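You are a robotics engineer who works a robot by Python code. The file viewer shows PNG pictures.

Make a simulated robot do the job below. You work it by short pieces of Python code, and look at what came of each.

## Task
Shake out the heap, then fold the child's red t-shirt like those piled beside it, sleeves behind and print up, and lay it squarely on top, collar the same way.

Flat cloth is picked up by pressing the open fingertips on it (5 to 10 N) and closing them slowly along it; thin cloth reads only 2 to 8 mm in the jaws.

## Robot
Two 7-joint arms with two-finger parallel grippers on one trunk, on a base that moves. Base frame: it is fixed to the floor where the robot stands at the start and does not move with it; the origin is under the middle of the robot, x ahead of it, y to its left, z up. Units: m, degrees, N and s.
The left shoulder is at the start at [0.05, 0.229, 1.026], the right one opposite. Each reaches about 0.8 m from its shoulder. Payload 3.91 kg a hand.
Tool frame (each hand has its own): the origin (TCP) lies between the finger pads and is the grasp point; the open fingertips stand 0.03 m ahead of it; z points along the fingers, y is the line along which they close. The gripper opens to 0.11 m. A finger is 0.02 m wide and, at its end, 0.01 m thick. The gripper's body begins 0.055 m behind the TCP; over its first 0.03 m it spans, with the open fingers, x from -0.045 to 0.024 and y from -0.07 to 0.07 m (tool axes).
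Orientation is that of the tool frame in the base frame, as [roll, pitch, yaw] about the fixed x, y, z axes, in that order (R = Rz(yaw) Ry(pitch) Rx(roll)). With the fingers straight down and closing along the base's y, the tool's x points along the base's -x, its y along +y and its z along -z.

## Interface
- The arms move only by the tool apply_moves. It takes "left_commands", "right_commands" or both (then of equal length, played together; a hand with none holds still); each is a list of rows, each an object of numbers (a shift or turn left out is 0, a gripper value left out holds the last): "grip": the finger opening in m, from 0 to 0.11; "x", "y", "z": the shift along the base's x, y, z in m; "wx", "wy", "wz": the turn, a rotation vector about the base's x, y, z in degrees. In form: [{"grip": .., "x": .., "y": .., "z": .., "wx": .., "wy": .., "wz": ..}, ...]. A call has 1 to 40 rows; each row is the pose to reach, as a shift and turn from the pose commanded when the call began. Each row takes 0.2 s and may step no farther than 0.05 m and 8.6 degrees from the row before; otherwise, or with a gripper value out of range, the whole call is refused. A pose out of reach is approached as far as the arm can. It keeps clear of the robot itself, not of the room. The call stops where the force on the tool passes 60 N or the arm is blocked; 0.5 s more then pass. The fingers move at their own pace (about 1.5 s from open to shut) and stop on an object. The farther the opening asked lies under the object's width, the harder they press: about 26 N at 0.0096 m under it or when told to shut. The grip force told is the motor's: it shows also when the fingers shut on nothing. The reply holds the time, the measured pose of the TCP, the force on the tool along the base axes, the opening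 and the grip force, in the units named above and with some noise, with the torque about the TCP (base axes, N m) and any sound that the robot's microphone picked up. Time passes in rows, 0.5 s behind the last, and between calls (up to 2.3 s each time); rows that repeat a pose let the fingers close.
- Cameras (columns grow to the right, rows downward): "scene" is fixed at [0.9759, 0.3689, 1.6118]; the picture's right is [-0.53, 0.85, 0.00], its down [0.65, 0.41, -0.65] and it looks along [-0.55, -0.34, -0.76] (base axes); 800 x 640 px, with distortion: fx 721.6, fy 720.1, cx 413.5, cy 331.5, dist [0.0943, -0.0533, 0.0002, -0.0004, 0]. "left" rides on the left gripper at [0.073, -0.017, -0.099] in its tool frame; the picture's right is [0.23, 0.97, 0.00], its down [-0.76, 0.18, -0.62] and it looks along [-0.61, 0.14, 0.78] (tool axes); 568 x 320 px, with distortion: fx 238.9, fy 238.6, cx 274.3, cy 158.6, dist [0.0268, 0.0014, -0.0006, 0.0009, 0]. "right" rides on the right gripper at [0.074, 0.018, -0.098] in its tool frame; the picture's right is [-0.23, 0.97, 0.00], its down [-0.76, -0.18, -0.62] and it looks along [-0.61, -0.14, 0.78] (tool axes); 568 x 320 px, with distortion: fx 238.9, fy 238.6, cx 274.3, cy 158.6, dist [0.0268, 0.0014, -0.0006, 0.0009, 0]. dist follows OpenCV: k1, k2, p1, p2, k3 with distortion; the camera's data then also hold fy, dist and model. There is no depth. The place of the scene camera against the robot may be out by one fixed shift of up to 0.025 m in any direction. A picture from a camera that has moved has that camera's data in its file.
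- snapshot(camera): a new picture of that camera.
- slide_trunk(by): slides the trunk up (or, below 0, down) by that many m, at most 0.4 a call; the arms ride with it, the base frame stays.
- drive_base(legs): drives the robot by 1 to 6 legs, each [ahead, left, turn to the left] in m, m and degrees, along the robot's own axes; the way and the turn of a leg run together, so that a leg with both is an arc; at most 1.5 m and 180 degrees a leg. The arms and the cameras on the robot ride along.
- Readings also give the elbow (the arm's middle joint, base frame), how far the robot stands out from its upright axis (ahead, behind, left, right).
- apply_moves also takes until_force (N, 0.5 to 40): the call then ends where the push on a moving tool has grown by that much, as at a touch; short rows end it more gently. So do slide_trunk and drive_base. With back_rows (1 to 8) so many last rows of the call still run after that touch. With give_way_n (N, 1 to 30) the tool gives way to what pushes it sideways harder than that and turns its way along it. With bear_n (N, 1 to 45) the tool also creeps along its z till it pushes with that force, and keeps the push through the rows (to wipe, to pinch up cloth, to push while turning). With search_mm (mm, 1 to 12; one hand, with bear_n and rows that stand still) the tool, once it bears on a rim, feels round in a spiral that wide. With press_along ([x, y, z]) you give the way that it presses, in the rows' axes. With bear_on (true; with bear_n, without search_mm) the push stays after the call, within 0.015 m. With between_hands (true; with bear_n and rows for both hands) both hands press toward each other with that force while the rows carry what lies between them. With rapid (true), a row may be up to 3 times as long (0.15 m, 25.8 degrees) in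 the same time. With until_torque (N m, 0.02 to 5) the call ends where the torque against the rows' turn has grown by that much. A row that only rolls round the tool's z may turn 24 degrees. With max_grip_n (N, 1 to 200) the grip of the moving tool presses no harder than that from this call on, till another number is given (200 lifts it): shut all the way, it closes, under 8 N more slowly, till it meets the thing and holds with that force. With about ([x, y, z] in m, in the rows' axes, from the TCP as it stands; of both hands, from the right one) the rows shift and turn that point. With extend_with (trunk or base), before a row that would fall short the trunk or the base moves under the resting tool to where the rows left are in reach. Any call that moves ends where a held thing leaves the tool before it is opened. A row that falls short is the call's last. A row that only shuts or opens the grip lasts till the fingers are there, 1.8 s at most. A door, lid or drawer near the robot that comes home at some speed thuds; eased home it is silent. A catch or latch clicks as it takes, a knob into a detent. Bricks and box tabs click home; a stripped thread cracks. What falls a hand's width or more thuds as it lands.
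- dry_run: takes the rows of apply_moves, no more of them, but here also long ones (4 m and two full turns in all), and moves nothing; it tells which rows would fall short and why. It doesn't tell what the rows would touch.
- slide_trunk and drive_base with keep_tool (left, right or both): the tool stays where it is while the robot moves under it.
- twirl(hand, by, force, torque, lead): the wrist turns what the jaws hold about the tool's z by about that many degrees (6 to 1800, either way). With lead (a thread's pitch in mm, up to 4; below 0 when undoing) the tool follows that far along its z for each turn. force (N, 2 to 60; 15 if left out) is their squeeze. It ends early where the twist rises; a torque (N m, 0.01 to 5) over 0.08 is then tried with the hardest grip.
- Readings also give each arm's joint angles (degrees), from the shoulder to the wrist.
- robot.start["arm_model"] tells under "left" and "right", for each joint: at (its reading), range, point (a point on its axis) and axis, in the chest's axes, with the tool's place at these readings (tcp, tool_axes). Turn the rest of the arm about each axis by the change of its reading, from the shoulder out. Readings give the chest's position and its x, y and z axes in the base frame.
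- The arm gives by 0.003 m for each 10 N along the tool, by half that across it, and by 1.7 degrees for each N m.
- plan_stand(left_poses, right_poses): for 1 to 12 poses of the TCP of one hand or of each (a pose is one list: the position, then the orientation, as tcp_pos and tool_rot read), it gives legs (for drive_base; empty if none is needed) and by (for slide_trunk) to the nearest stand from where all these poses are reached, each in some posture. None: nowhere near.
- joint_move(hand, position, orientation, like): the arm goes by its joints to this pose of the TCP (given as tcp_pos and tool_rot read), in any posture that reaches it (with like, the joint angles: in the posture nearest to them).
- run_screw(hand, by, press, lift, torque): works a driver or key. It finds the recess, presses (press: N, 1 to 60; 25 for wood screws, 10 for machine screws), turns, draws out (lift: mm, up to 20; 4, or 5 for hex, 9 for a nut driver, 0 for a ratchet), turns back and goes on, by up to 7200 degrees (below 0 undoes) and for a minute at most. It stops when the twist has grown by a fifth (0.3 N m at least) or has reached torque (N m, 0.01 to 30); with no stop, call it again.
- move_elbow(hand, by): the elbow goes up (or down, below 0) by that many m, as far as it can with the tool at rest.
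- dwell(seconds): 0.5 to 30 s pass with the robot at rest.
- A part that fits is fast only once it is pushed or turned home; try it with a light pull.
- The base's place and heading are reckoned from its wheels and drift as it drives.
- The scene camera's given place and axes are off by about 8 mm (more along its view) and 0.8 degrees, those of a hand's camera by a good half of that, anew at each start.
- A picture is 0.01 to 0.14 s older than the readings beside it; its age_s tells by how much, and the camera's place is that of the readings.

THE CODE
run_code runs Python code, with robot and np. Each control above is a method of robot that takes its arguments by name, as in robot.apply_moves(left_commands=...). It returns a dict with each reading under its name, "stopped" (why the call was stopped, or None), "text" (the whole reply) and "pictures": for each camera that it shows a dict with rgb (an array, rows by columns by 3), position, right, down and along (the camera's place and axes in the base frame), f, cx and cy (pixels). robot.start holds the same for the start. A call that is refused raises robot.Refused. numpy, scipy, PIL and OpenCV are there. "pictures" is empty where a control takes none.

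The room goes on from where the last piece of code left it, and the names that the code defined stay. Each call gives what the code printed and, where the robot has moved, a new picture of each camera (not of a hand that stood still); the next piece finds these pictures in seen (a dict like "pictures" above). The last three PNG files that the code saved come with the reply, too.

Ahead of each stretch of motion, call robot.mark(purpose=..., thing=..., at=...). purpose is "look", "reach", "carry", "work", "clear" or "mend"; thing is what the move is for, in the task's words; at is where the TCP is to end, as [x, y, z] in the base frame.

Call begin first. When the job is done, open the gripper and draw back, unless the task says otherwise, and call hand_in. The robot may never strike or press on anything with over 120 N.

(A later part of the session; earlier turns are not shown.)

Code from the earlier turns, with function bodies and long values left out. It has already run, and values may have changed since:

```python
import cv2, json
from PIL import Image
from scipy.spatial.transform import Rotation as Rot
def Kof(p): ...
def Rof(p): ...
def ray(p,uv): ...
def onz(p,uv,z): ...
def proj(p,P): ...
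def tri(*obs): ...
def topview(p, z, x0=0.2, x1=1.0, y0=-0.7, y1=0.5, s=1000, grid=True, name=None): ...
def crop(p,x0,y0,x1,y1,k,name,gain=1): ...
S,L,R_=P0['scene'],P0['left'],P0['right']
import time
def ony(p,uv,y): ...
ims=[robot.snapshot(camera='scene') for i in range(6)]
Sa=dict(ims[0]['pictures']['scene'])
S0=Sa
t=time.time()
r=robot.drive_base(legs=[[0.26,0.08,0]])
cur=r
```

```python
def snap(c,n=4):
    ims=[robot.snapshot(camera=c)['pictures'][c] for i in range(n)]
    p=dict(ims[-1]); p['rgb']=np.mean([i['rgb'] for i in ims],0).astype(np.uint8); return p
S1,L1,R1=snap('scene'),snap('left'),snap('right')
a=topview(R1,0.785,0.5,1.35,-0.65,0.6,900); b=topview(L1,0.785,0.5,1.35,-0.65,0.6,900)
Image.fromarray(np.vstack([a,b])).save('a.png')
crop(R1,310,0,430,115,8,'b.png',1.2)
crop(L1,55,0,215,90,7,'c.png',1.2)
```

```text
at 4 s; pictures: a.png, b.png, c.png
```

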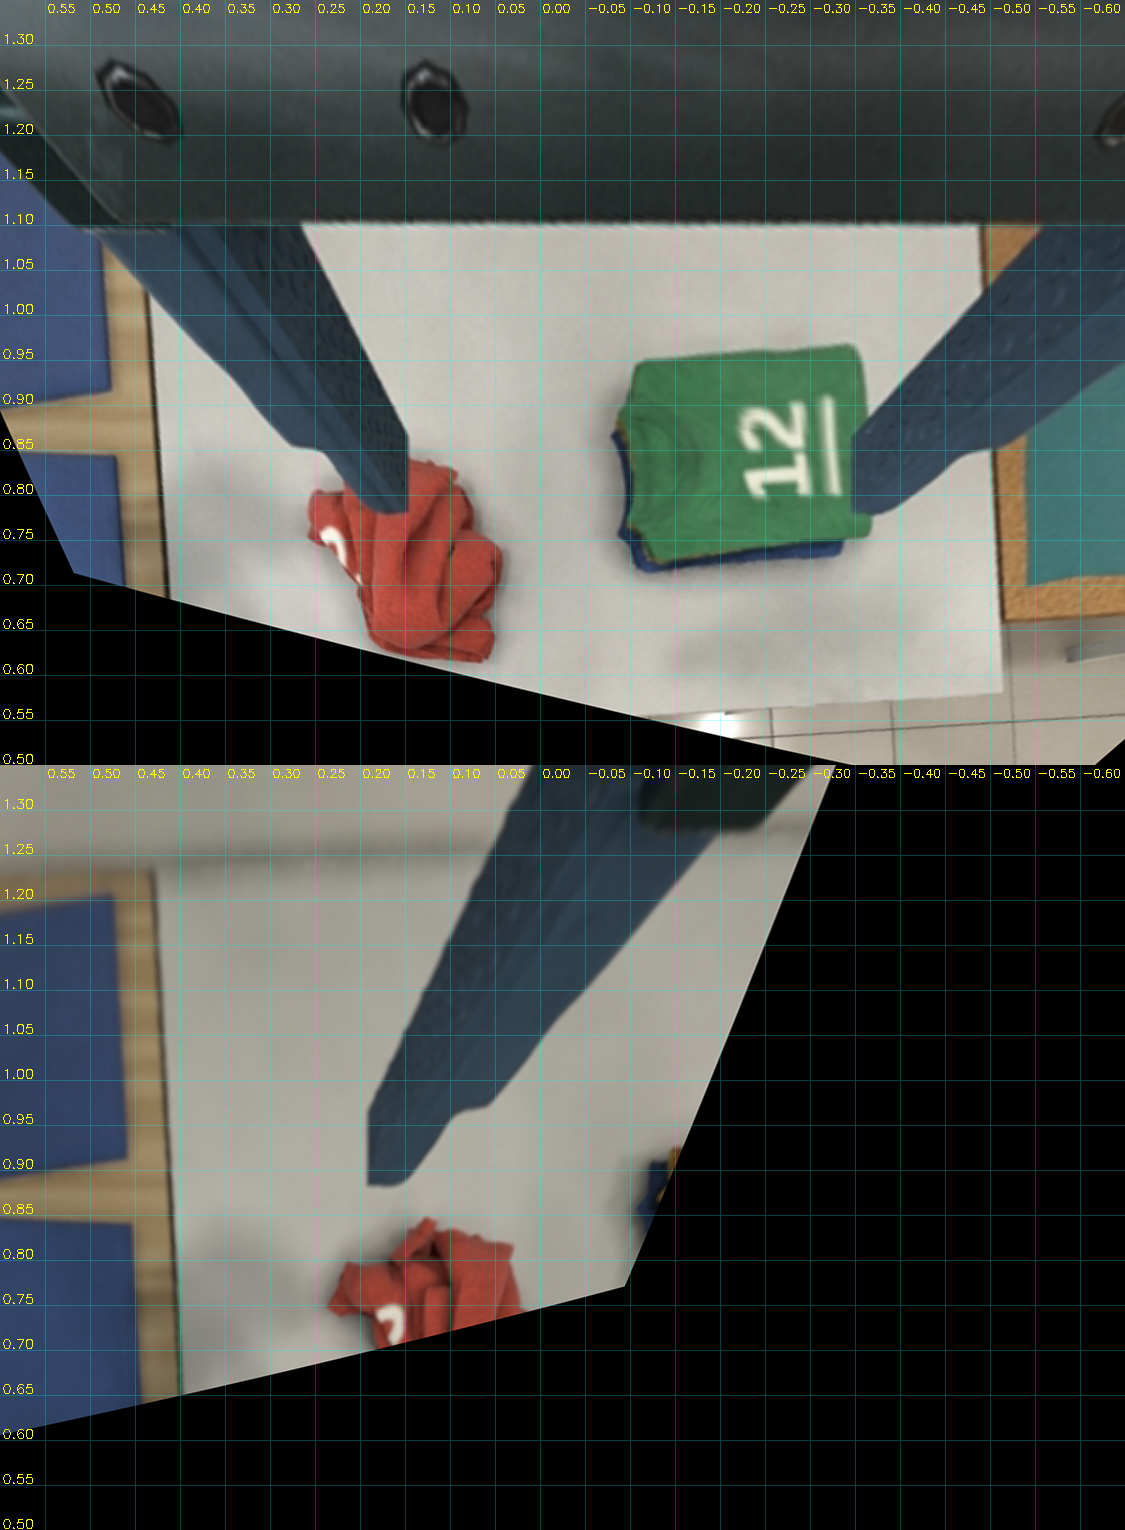

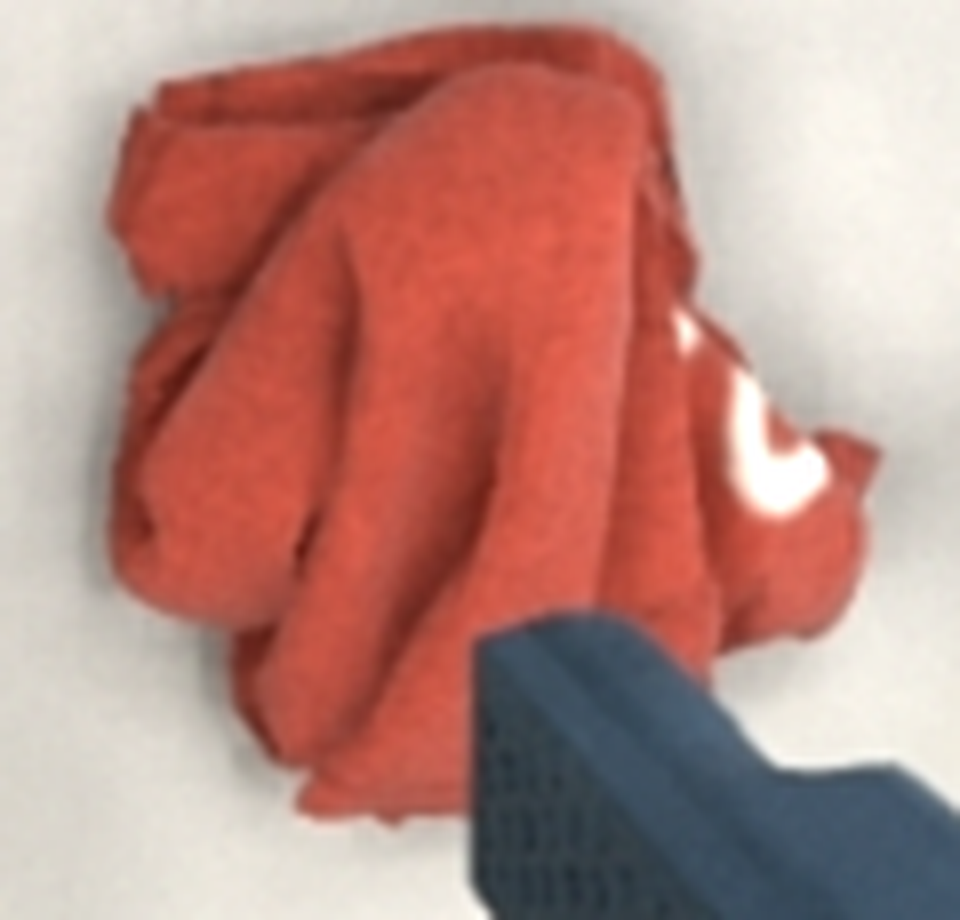

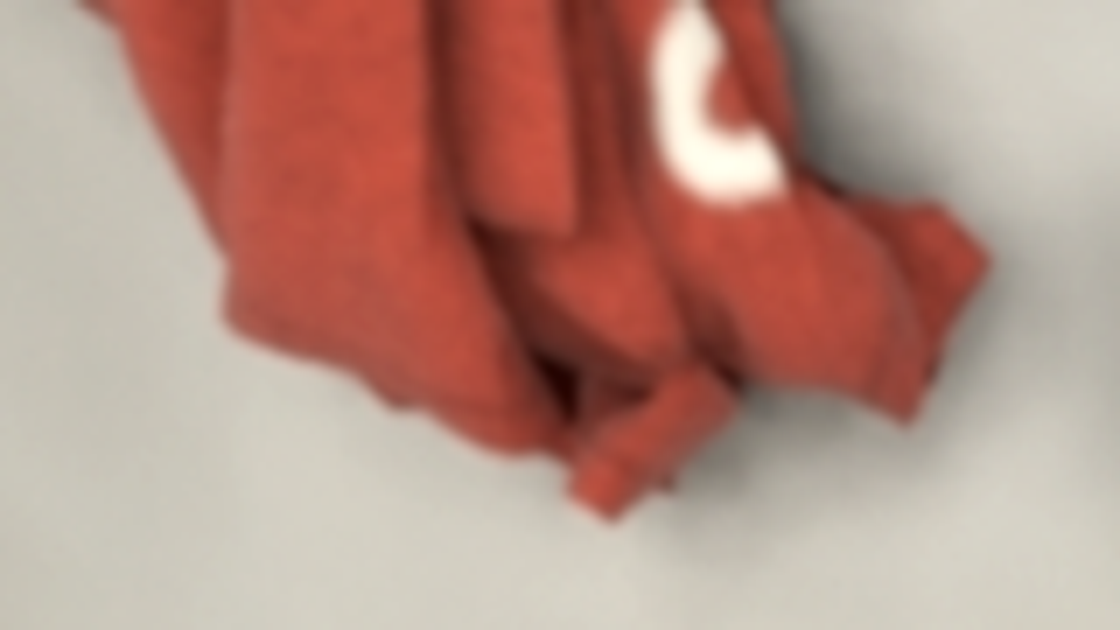

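```python
def Rt(rpy): return Rot.from_euler('xyz',rpy,degrees=True).as_matrix()
def tips(r,h):
    p=np.array(r[h+'_tcp_pos']);R=Rt(r[h+'_tool_rot']);g=r[h+'_finger_gap']/2
    return [p+R@np.array([sx*0.01,sy*(g+t),0.03]) for sy in(-1,1) for t in (0,0.01) for sx in(-1,1)]
def zoom(p,c,half,k,pts=None,gain=1.3):
    x0=int(c[0]-half);y0=int(c[1]-half)
    M=np.array([[k,0,-x0*k],[0,k,-y0*k]],float)
    im=cv2.warpAffine(np.clip(p['rgb']*float(gain),0,255).astype(np.uint8),M,(2*half*k,2*half*k),flags=cv2.INTER_CUBIC)
    for u in range((x0//10+1)*10,x0+2*half,10):
        cv2.line(im,((u-x0)*k,0),((u-x0)*k,6),(255,255,0),1); cv2.putText(im,str(u),((u-x0)*k-12,18),0,0.35,(255,255,0),1)
    for v in range((y0//10+1)*10,y0+2*half,10):
        cv2.line(im,(0,(v-y0)*k),(6,(v-y0)*k),(255,255,0),1); cv2.putText(im,str(v),(8,(v-y0)*k+4),0,0.35,(255,255,0),1)
    if pts is not None:
        for q in pts: cv2.circle(im,(int((q[0]-x0)*k),int((q[1]-y0)*k)),2,(0,255,255),-1)
    return im
r0=robot.start; r1=cur
tl=[]
for p,r,h,c in [(S1,r1,'right',(172,115)),(S1,r1,'right',(279,160)),(S1,r1,'left',(718,535)),(S0,r0,'right',(295,78)),(S0,r0,'right',(375,106)),(S0,r0,'left',(676,338)),
                (L1,r1,'left',(168,110)),(L1,r1,'left',(370,150)),(R1,r1,'right',(185,135)),(R1,r1,'right',(375,95)),(S1,r1,'left',(609,539)),(S1,r1,'left',(55,279))]:
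    tl.append(zoom(p,c,30,6,proj(p,tips(r,h))))
Image.fromarray(np.vstack([np.hstack(tl[i:i+4]) for i in (0,4,8)])).save('a.png')
for p,r,h in[(S1,r1,'right'),(S1,r1,'left'),(S0,r0,'right'),(S0,r0,'left'),(L1,r1,'left'),(R1,r1,'right')]: print(h,proj(p,tips(r,h)).round(1).tolist())
```

```text
right [[190.0, 116.5], [205.5, 106.1], [181.6, 113.0], [197.2, 102.7], [287.2, 157.0], [301.8, 145.3], [296.6, 160.9], [311.1, 149.0]]
left [[571.8, 455.5], [583.5, 434.8], [558.5, 448.8], [570.4, 428.3], [733.1, 538.4], [742.2, 513.8], [749.4, 546.8], [758.2, 521.7]]
right [[310.0, 79.9], [319.6, 72.8], [303.6, 77.5], [313.3, 70.5], [382.8, 106.5], [391.9, 98.8], [389.7, 109.0], [398.8, 101.2]]
left [[583.9, 296.4], [591.6, 284.8], [575.1, 292.7], [583.0, 281.2], [686.9, 339.6], [693.6, 326.7], [696.9, 343.7], [703.6, 330.8]]
left [[183.0, 121.4], [182.7, 90.6], [165.8, 118.0], [163.9, 86.6], [350.8, 153.9], [364.4, 129.1], [364.5, 156.5], [379.2, 132.1]]
right [[197.0, 155.2], [183.3, 130.3], [183.3, 157.8], [168.5, 133.4], [365.4, 122.6], [365.6, 91.8], [382.7, 119.3], [384.6, 87.7]]
at 4 s; pictures: a.png
```

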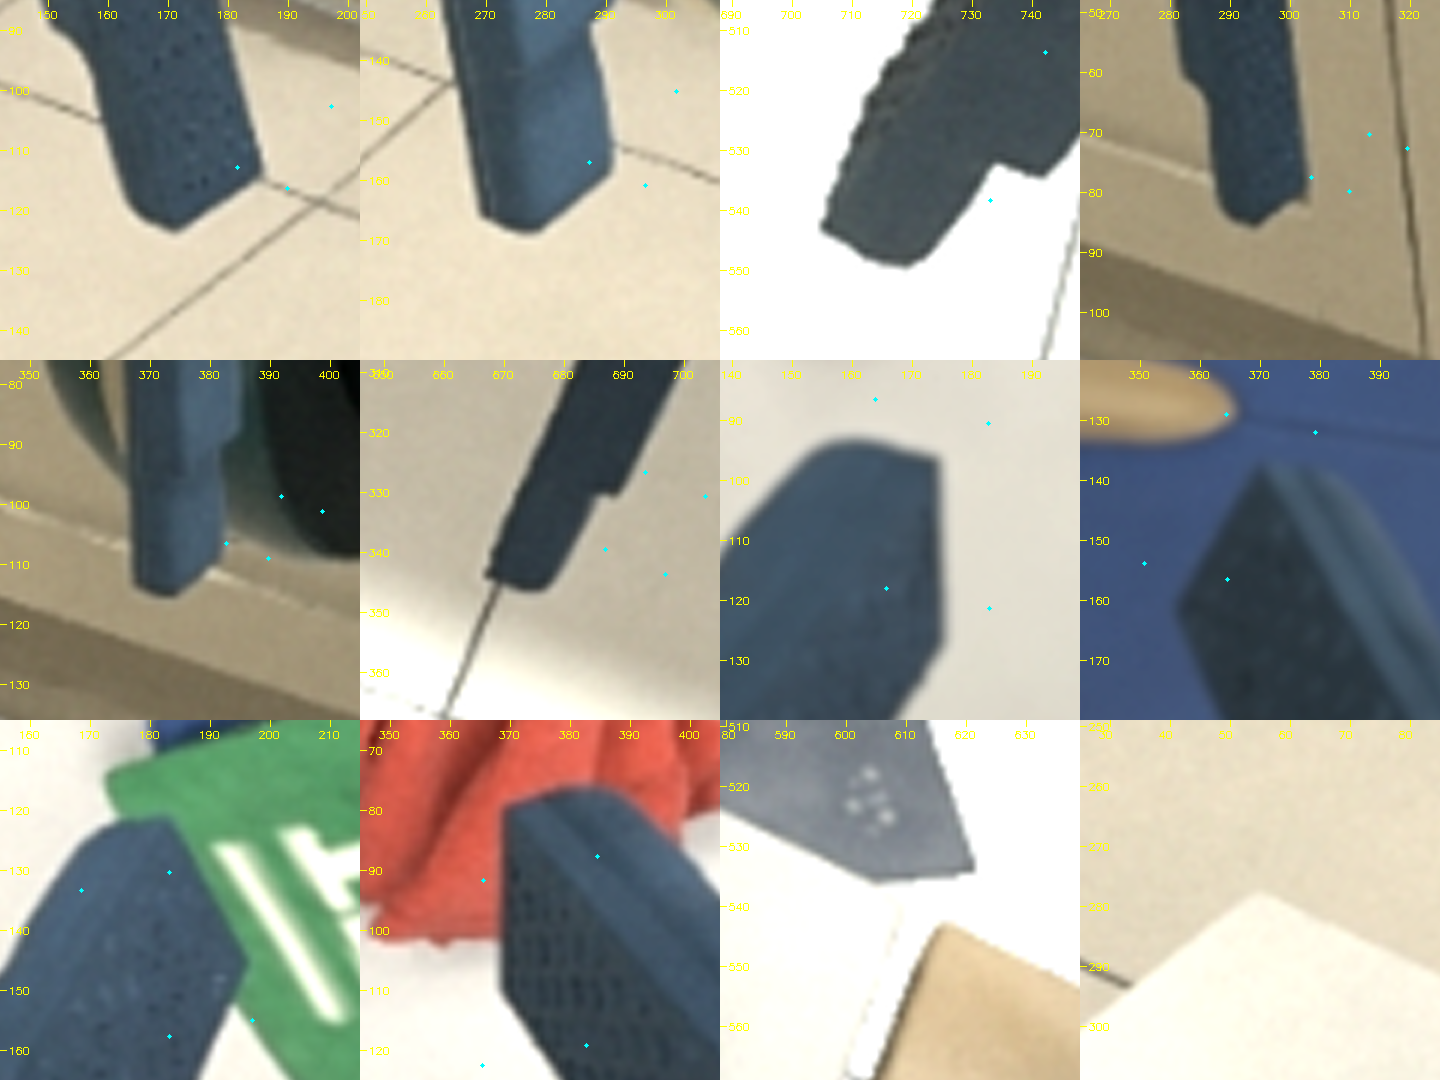

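```python
tl=[]
for p,c in [(S1,(609,539)),(L,(312,106)),(S1,(55,279)),(R1,(74,61)),(S1,(645,581)),(L,(333,132)),(L,(298,222)),(L1,(293,104)),(R1,(513,70)),(S1,(60,430)),(S1,(25,470)),(R1,(220,135))]:
    tl.append(zoom(p,c,30,6,gain=1.0))
Image.fromarray(np.vstack([np.hstack(tl[i:i+4]) for i in (0,4,8)])).save('a.png')
tl=[]
for p,c in [(S1,(270,580)),(L1,(95,45)),(R1,(350,90)),(S1,(335,470)),(R1,(335,20)),(L,(112,120)),(S1,(400,620)),(L1,(185,45)),(R1,(410,60)),(L,(205,190)),(S1,(345,570)),(L1,(135,45))]:
    tl.append(zoom(p,c,30,6,gain=1.2))
Image.fromarray(np.vstack([np.hstack(tl[i:i+4]) for i in (0,4,8)])).save('b.png')
```

```text
at 4 s; pictures: a.png, b.png
```

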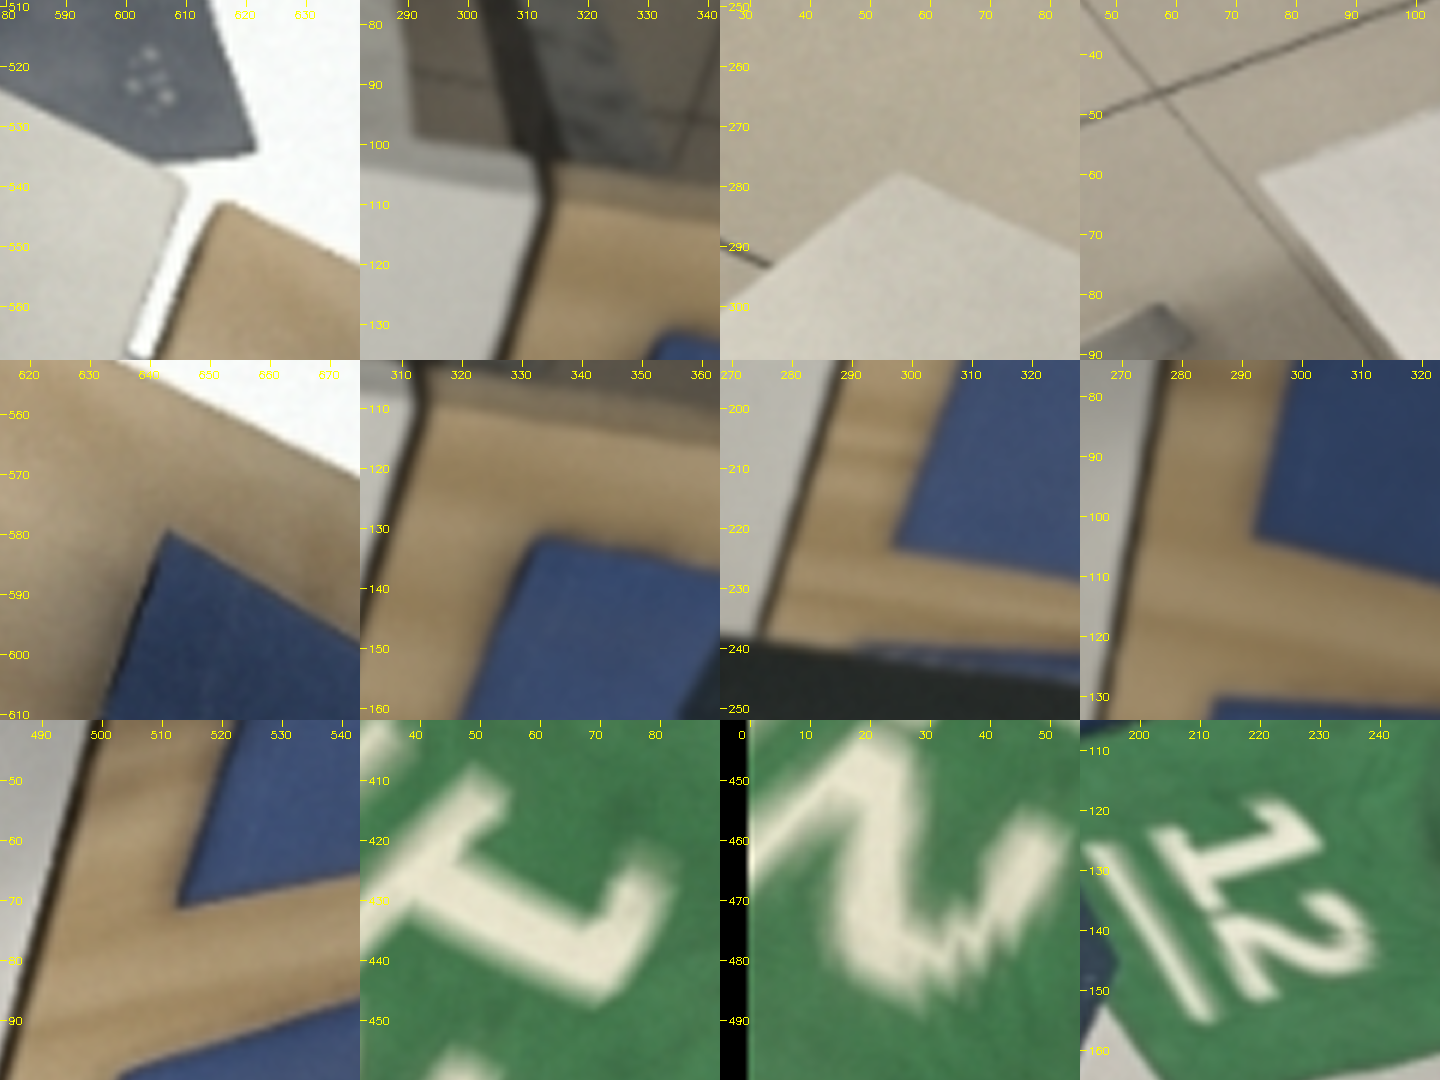

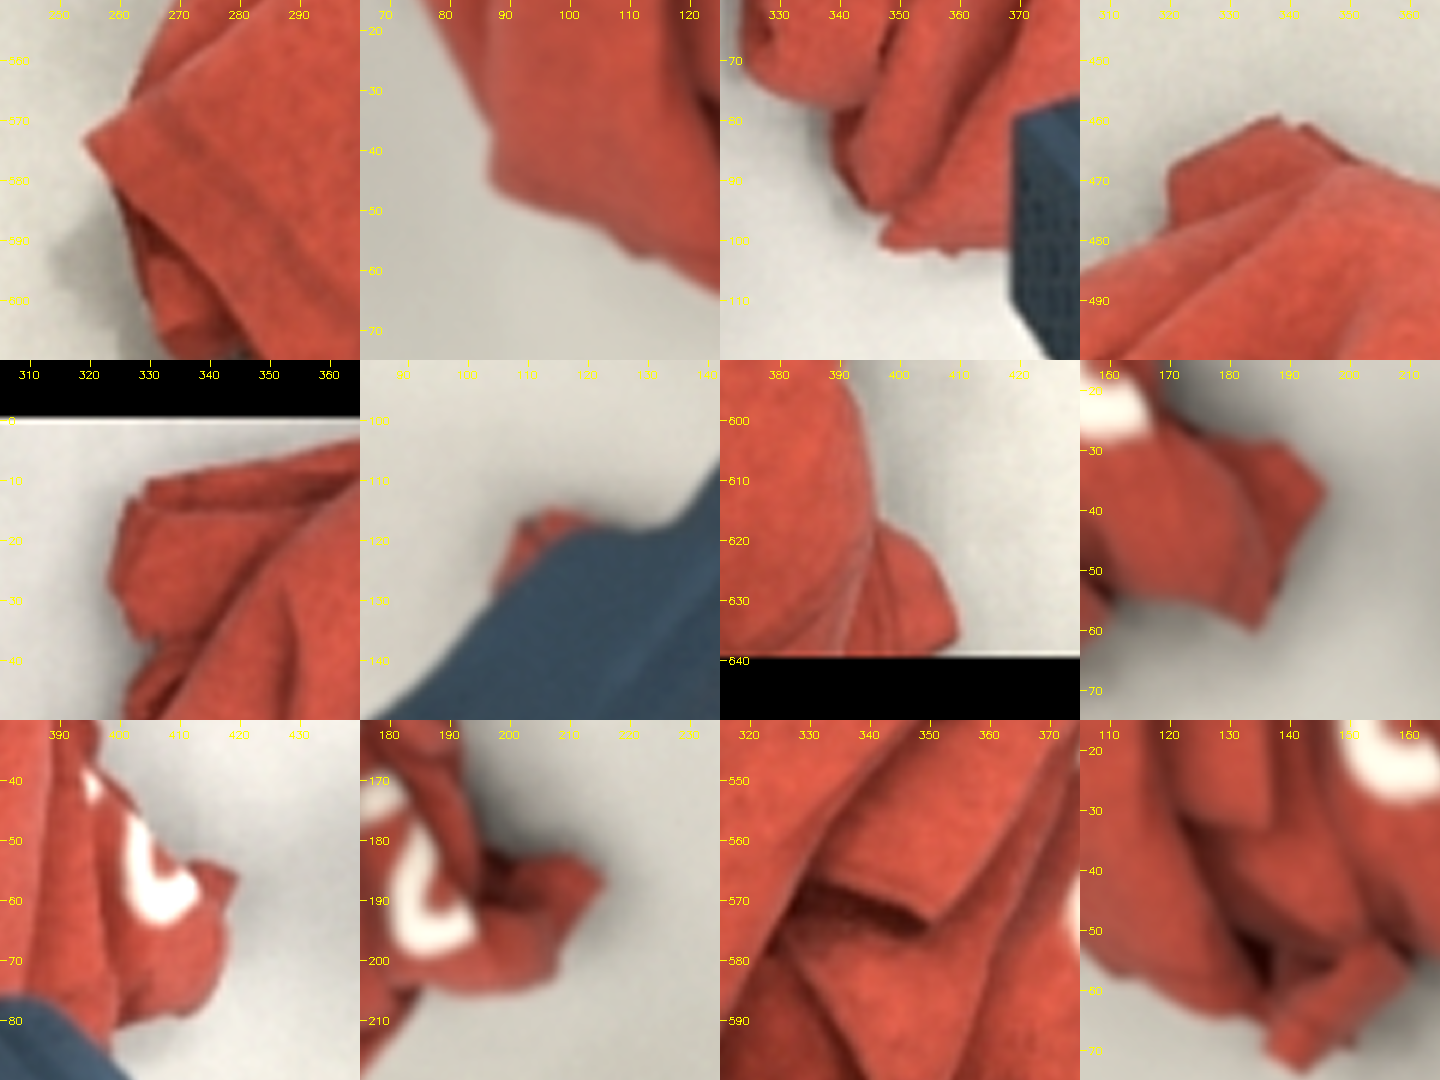

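```python
from scipy.optimize import least_squares
for p,c in [(S,'scene'),(S0,'scene'),(S1,'scene'),(L,'left'),(L1,'left'),(R_,'right'),(R1,'right')]: p['cam']=c
def corr(p,v):
    q=dict(p); R=Rof(p); q['position']=np.array(p['position'])+R.T@v[3:]
    R2=Rot.from_rotvec(v[:3]).as_matrix()@R; q['right'],q['down'],q['along']=R2; return q
KN=[] # (pic, known point, uv, sigma px)
def addtips(p,r,h,d,sig):
    r=dict(r); r[h+'_finger_gap']=r[h+'_finger_gap']+0.002
    T=tips(r,h)
    for i,uv in d.items(): KN.append((p,T[i],uv,sig))
addtips(S1,r1,'right',{0:(171.5,123.5),1:(188.5,114.5),4:(269.5,160.5)},4)
addtips(S0,r0,'right',{0:(294.5,86),1:(303,80.5),4:(367,113)},3)
addtips(S1,r1,'left',{4:(705,543)},4); addtips(S0,r0,'left',{4:(667,344)},3)
addtips(L1,r1,'left',{0:(175.5,127.5),1:(174.7,96.5),4:(356,161.5),5:(370.3,137)},2.5)
addtips(R1,r1,'right',{0:(196.5,145.5),1:(183.5,121),4:(368.5,110),5:(368.7,79.5)},2.5)
LM={'tNL':([(S1,(610.7,539.3)),(L,(311.5,109))],0),
'tNR':([(S1,(55,277.5)),(R1,(73.5,60))],0),
'b1':([(S1,(643,579)),(L,(332,131))],0.004),
'b2':([(L,(296.7,223.3)),(L1,(292,103.7)),(R1,(512.3,71.5))],0.004),
'g1':([(S1,(71,447)),(R1,(230.5,125.5))],None),
'g2':([(S1,(53,410)),(R1,(204,122.7))],None),
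'h1':([(S1,(253.7,573.5)),(L1,(86.3,46)),(R1,(346.3,101))],None),
'h2':([(S1,(338,459.3)),(R1,(327,12.5)),(L,(108.7,116.7))],None),
'h3':([(S1,(410,636)),(L1,(196.3,36.5)),(R1,(420,56)),(L,(216.3,187))],None),
'h4':([(S1,(350.5,574)),(L1,(137,33))],None)}
def BA():
    names=list(LM); X0=[tri(*LM[n][0])[0] for n in names]
    def un(x): return {'scene':x[0:6],'left':x[6:12],'right':x[12:18]},x[18],x[19:].reshape(-1,3)
    def f(x):
        C,zt,X=un(x); res=[]
        res+=list(C['scene'][:3]/0.012)+list(C['scene'][3:]/0.018)
        for h in('left','right'): res+=list(C[h][:3]/0.008)+list(C[h][3:]/0.004)
        for p,P,uv,s in KN: res+=list((proj(corr(p,C[p['cam']]),P)[0]-uv)/s)
        for n,P in zip(names,X):
            for p,uv in LM[n][0]: res+=list((proj(corr(p,C[p['cam']]),P)[0]-uv)/(2.0 if p['cam']=='scene' else 1.3))
            if LM[n][1] is not None: res.append((P[2]-zt-LM[n][1])/0.002)
        if ZT_touch is not None: res.append((zt-ZT_touch)/0.002)
        return np.array(res)
    s=least_squares(f,np.r_[np.zeros(18),0.79,np.ravel(X0)],x_scale=0.01)
    C,zt,X=un(s.x); print('rms',np.sqrt(np.mean(s.fun**2)).round(2),'zt',round(zt,4))
    for c in C: print(c,np.degrees(C[c][:3]).round(2),C[c][3:].round(4))
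    for n,P in zip(names,X): print(n,P.round(4))
    return C,zt
ZT_touch=None
CAL,ZT=BA()
def cal(p): return corr(p,CAL[p['cam']])
def snapraw(c,n=4):
    p=snap(c,n); p['cam']=c; return p
```

```text
rms 0.43 zt 0.7978
scene [-0.3  -0.45  0.06] [ 0.0125 -0.0013 -0.0052]
left [ 0.52 -0.04  0.35] [ 0.0003 -0.0059  0.0062]
right [-0.33  0.41  0.3 ] [0.0004 0.007  0.0003]
tNL [0.5249 0.3853 0.7974]
tNR [ 0.58   -0.5126  0.7981]
b1 [0.5541 0.4333 0.8024]
b2 [0.8347 0.451  0.8015]
g1 [ 0.79   -0.2077  0.8563]
g2 [ 0.7659 -0.2657  0.8595]
h1 [0.7942 0.0738 0.847 ]
h2 [0.6148 0.0518 0.8059]
h3 [0.747  0.2435 0.8033]
h4 [0.7459 0.1681 0.8665]
at 4 s; pictures: none, as the robot has not moved
```

```python
from scipy.spatial.transform import Slerp
from scipy.interpolate import PchipInterpolator
DOWN=Rt([180,0,180])
def ori(yaw=0,tilt=0,side=0):
    # fingers down; tilt>0 leans the fingers' direction to the hand's ahead (+x at yaw 0); side>0 leans it to the hand's left; then yaw about z
    return (Rot.from_euler('z',yaw,degrees=True)*Rot.from_euler('y',-tilt,degrees=True)*Rot.from_euler('x',side,degrees=True)).as_matrix()@DOWN
def rpy(R): return Rot.from_matrix(R).as_euler('xyz',degrees=True).round(2).tolist()
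def pose(h): return np.array(cur[h+'_tcp_pos'],float),Rt(cur[h+'_tool_rot'])
GR={'left':0.11,'right':0.11}
def dense(h,wps,M=400):
    p0,R0=pose(h); Ps=[p0];Rs=[R0];G=[GR[h]]
    for w in wps:
        Ps.append(np.array(w[0],float) if w[0] is not None else Ps[-1]); Rs.append(w[1] if len(w)>1 and w[1] is not None else Rs[-1]); G.append(w[2] if len(w)>2 and w[2] is not None else G[-1])
    return np.array(Ps),Rot.from_matrix(np.array(Rs)),np.array(G)
def plan(left=None,right=None,v=0.04,w=7.0,hold=0,ease=True,nmin=1):
    D={h:dense(h,x) for h,x in(('left',left),('right',right)) if x is not None}
    seg=None
    for h,(P,R,G) in D.items():
        s=np.maximum(np.linalg.norm(np.diff(P,axis=0),axis=1)/v,np.degrees((R[1:]*R[:-1].inv()).magnitude())/w)
        seg=s if seg is None else np.maximum(seg,s)
    seg=np.maximum(seg,0.3); T=np.r_[0,np.cumsum(seg)]
    n=max(int(np.ceil(T[-1]))+(1 if ease and T[-1]>2 else 0),nmin)
    while True:
        wt=np.ones(n)
        if ease and n>3: wt[0]=wt[-1]=0.5
        ts=np.minimum(np.cumsum(wt)/wt.sum()*T[-1],T[-1]); out={}; ok=True
        for h,(P,R,G) in D.items():
            pp=PchipInterpolator(T,P)(ts) if len(T)>2 else P[0]+np.outer(ts/T[-1],P[1]-P[0])
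            rr=Slerp(T,R)(ts); gg=np.interp(ts,T,G)
            if np.linalg.norm(np.diff(np.vstack([P[:1],pp]),axis=0),axis=1).max()>max(0.049,v*1.2 if v>0.05 else 0): ok=False
            ra=Rot.concatenate([R[:1],rr])
            if np.degrees((ra[1:]*ra[:-1].inv()).magnitude()).max()>max(8.4,w*1.1 if w>8.6 else 0): ok=False
            rv=(rr*R[0].inv()).as_rotvec(degrees=True); d=pp-P[0]
            rows=[dict(x=float(a[0]),y=float(a[1]),z=float(a[2]),wx=float(b[0]),wy=float(b[1]),wz=float(b[2]),grip=float(np.clip(g,0,0.11))) for a,b,g in zip(d,rv,gg)]
            out[h+'_commands']=rows+[rows[-1]]*hold
        if ok: return out
        n+=1
def show(r,hs=('left','right')):
    print('t',r.get('clock'),'stopped',r['stopped'],'base',r.get('robot x, y, heading'),'chest z',r['chest position'][2] if 'chest position' in r else None)
    for h in hs:
        if h+'_tcp_pos' in r: print(' ',h,r[h+'_tcp_pos'],r[h+'_tool_rot'],'F',r[h+'_force'],'gap',r[h+'_finger_gap'],'gf',r[h+'_grip_force'],'q',r[h+'_joint angles'],'el',r[h+'_elbow'])
    for ln in r['text'].split('\n'):
        if ln.split(':')[0] not in r: print('  >',ln)
def run(c,quiet=False,**kw):
    global cur
    r=robot.apply_moves(**c,**kw); cur={**cur,**r}
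    for h in('left','right'):
        if h+'_commands' in c:
            gs=[x['grip'] for x in c[h+'_commands'] if 'grip' in x]
            if gs: GR[h]=gs[-1]
    if not quiet or r['stopped']: show(r,[h for h in('left','right') if h+'_commands' in c])
    return r
def dry(c):
    print([len(x) for x in c.values()],robot.dry_run(**c)['text'])
c=plan(right=[([0.70,0.09,0.98],ori(0),0.11)])
dry(c)
robot.mark(purpose='reach',thing='the hem corner on top of the heap',at=[0.79,0.08,0.86])
r=run(c)
R2=snapraw('right'); crop(R2,134,0,474,210,4,'a.png',1.3)
```

```text
[10] every row is in reach
t 6.7 stopped None base [0.2612, 0.0808, 0.0] chest z 1.1462
  right [0.7001, 0.0901, 0.9798] [180.0, 0.0, 179.8] F [0.0, 0.2, 0.1] gap 0.11 gf 0.1 q [120.9, 4.4, -124.3, 90.5, -55.2, 62.9, -112.0] el [0.5818, -0.156, 1.2959]
at 7 s; pictures: scene, right, a.png
```

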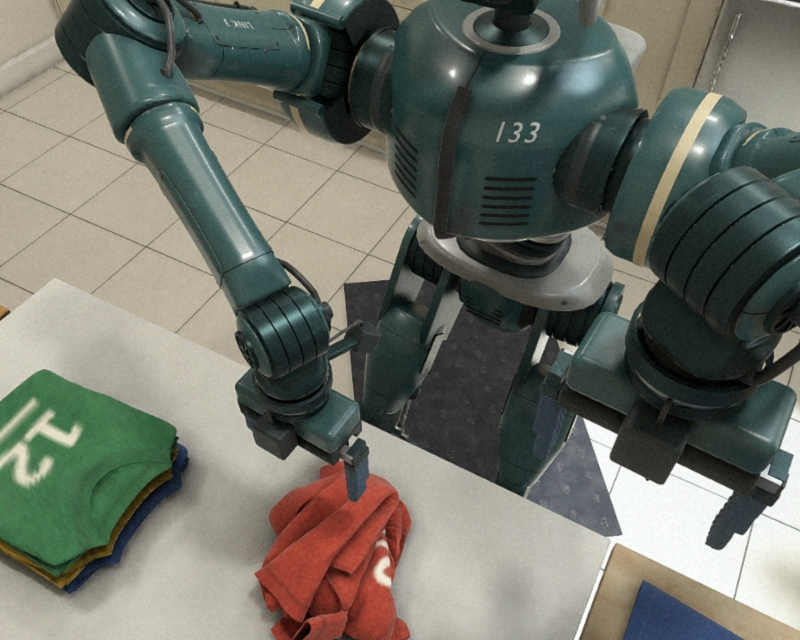

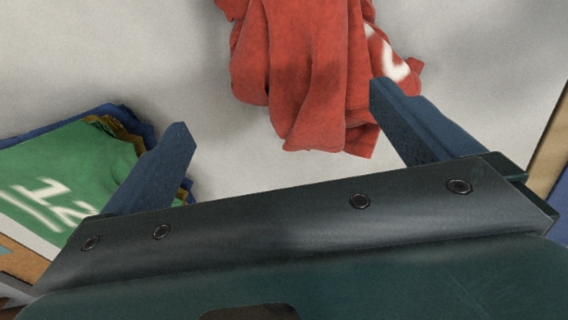

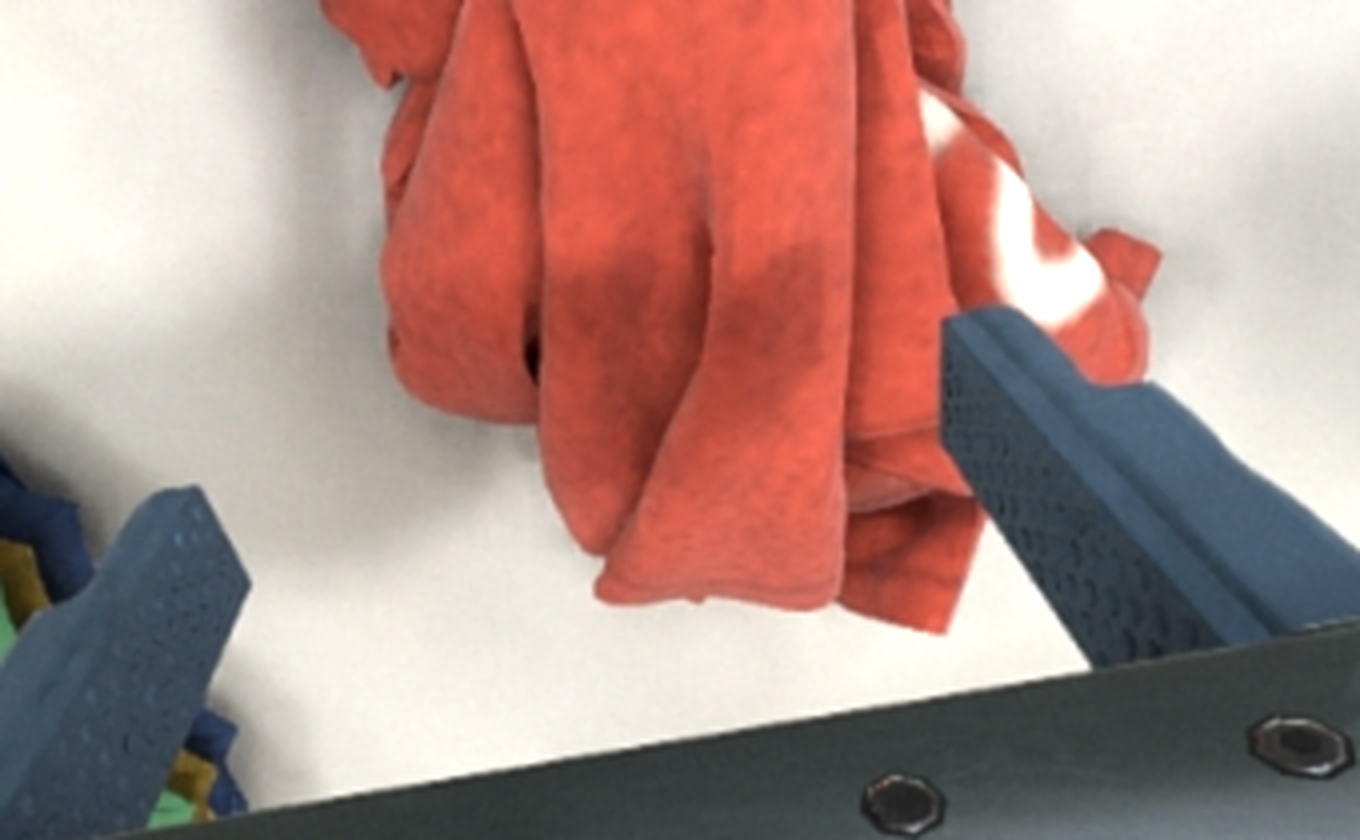

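```python
print(tri((cal(S1),(253.7,573.5)),(cal(R2),(282.7,149))))
robot.mark(purpose='reach',thing='the hem corner on top of the heap',at=[0.783,0.085,0.858])
c=plan(right=[([0.775,0.085,0.925],ori(0,8),0.055),([0.779,0.085,0.858],ori(0,8),0.05)],v=0.03)
dry(c); r=run(c)
R3=snapraw('right'); crop(R3,134,0,474,210,4,'a.png',1.3)
```

```text
(array([0.79504231, 0.07614352, 0.85178473]), [0.0006, 0.0006])
[7] every row is in reach
t 8.6 stopped None base [0.2612, 0.0808, 0.0] chest z 1.1467
  right [0.7787, 0.0851, 0.8586] [179.7, 8.1, -179.9] F [0.5, 0.1, 1.0] gap 0.0496 gf 0.1 q [101.5, 1.1, -127.8, 74.6, -74.4, 54.8, -112.7] el [0.616, -0.138, 1.197]
at 9 s; pictures: scene, right, a.png
```

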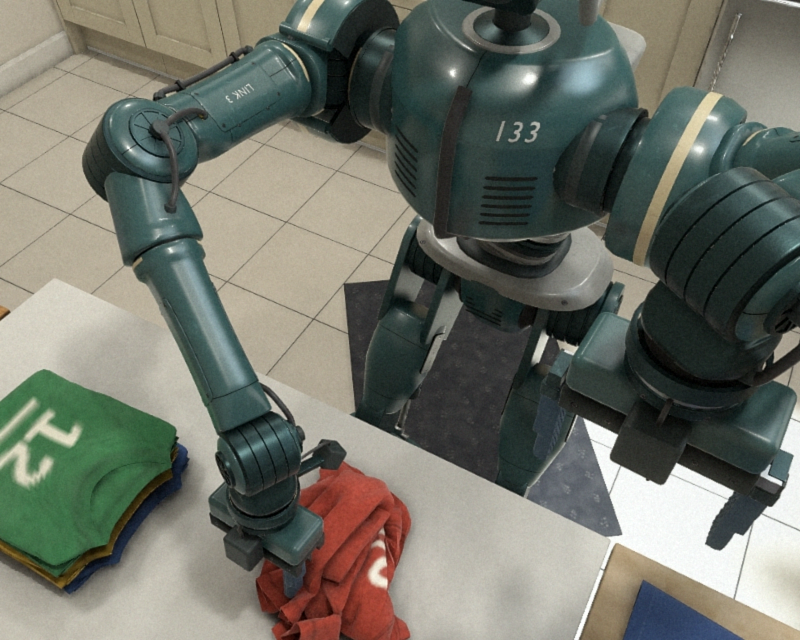

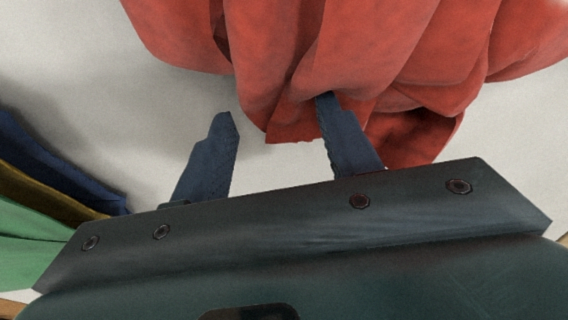

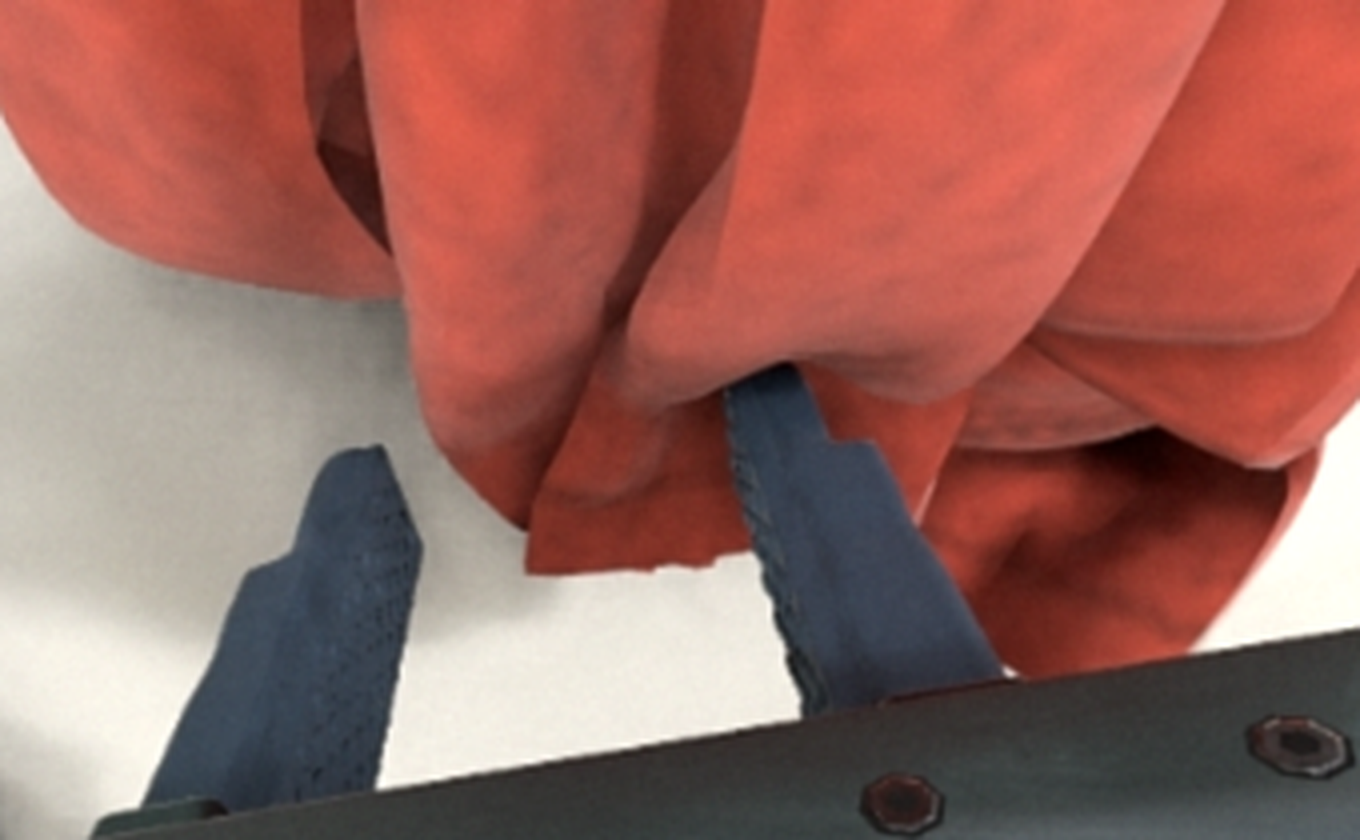

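```python
robot.mark(purpose='reach',thing='the hem corner on top of the heap',at=[0.779,0.085,0.835])
c={'right_commands':[dict(z=-0.005*i) for i in range(1,8)]}
r=run(c,until_force=4)
R3=snapraw('right'); crop(R3,134,0,474,210,4,'a.png',1.3)
```

```text
t 10.6 stopped stopped in row 5 (right hand): the force on the tool changed by as much as was asked; the commanded pose now lies on the row's line, as far along as the tool got base [0.2612, 0.0808, 0.0] chest z 1.1452
  right [0.7789, 0.0853, 0.8457] [179.6, 8.1, -179.9] F [0.4, 0.0, 3.2] gap 0.0496 gf 0.0 q [99.5, 1.1, -127.4, 73.7, -76.0, 54.5, -112.4] el [0.6179, -0.138, 1.185]
at 11 s; pictures: scene, right, a.png
```

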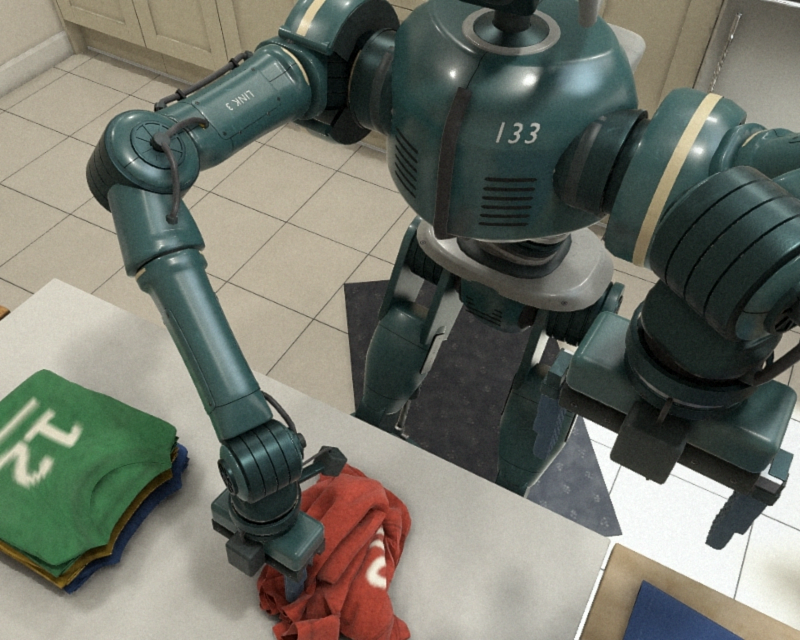

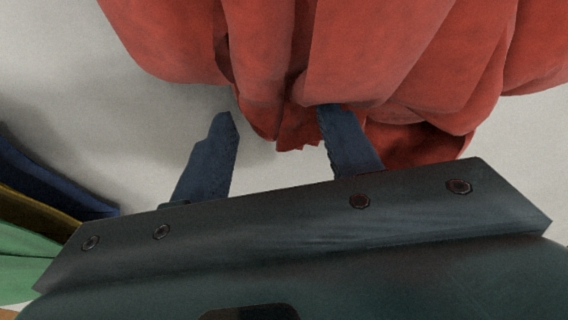

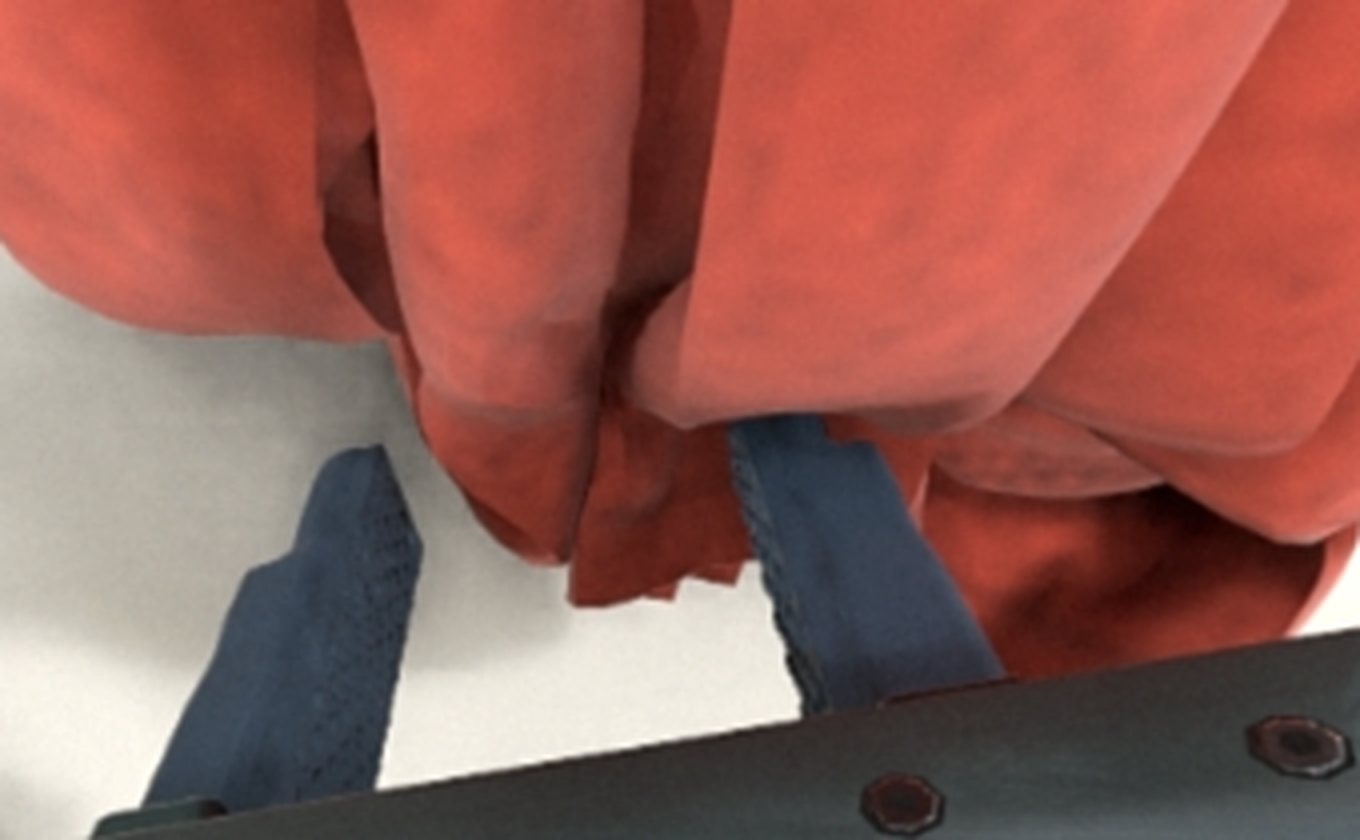

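```python
robot.mark(purpose='reach',thing='the hem corner on top of the heap',at=[0.779,0.085,0.845])
c={'right_commands':[dict(grip=g,z=-0.002) for g in (0.04,0.03,0.02,0.01,0.0,0.0)]}
r=run(c)
```

```text
t 13.2 stopped None base [0.2612, 0.0808, 0.0] chest z 1.1453
  right [0.7788, 0.0851, 0.8439] [-179.9, 8.2, -179.8] F [0.2, 0.5, 2.4] gap 0.0084 gf 16.3 q [99.4, 0.8, -127.6, 73.5, -76.3, 54.7, -112.2] el [0.6182, -0.137, 1.184]
at 13 s; pictures: scene, right
```

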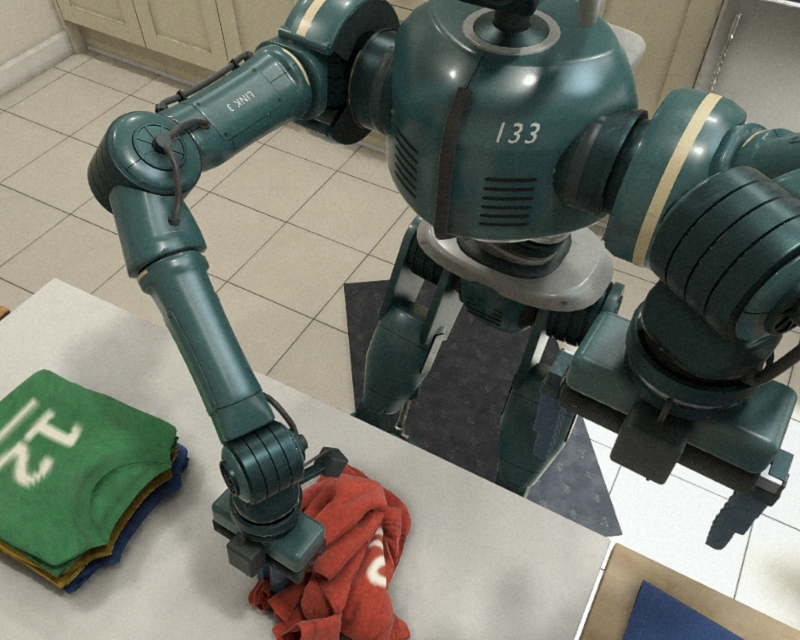

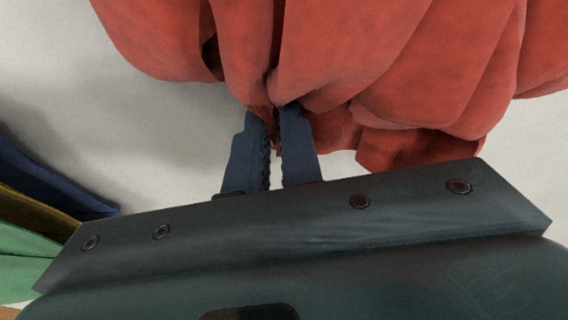

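```python
print(proj(cal(S1),[[0.72,0.08,z] for z in (0.8,1.0,1.2,1.4,1.45)]).round())
c=plan(right=[([0.77,0.09,1.0],ori(0,15),0.0),([0.72,0.09,1.44],ori(20,70),0.0)],v=0.045)
dry(c)
```

```text
[[306. 539.]
 [284. 450.]
 [251. 314.]
 [190.  73.]
 [165. -21.]]
[15] every row is in reach
at 13 s; pictures: scene
```

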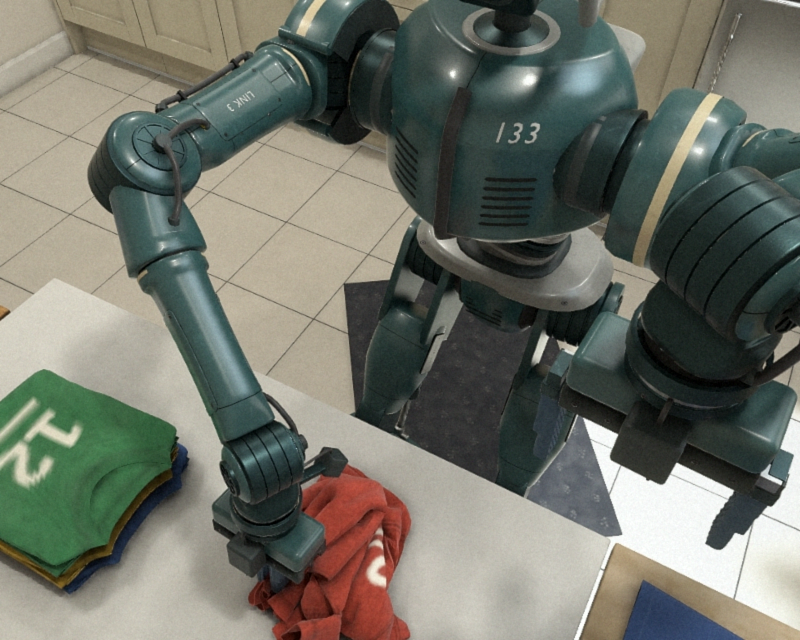

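```python
robot.mark(purpose='work',thing="shake out the heap: lift the red t-shirt",at=[0.70,0.09,1.44])
c=plan(right=[([0.77,0.09,1.0],ori(0,15),0.0),([0.70,0.09,1.44],ori(20,65),0.0)],v=0.045)
t=time.time(); r=run(c); print(time.time()-t)
S2=snapraw('scene'); crop(S2,80,0,480,640,2.2,'a.png',1.4)
```

```text
t 16.7 stopped None base [0.2612, 0.0808, 0.0] chest z 1.1457
  right [0.6999, 0.0891, 1.4383] [179.6, 64.6, -160.4] F [0.2, -0.1, -0.8] gap 0.008 gf 15.4 q [154.6, 19.6, -98.3, 86.0, -80.4, 65.9, -124.6] el [0.4409, -0.234, 1.4142]
19.39364504814148
at 17 s; pictures: scene, right, a.png
```

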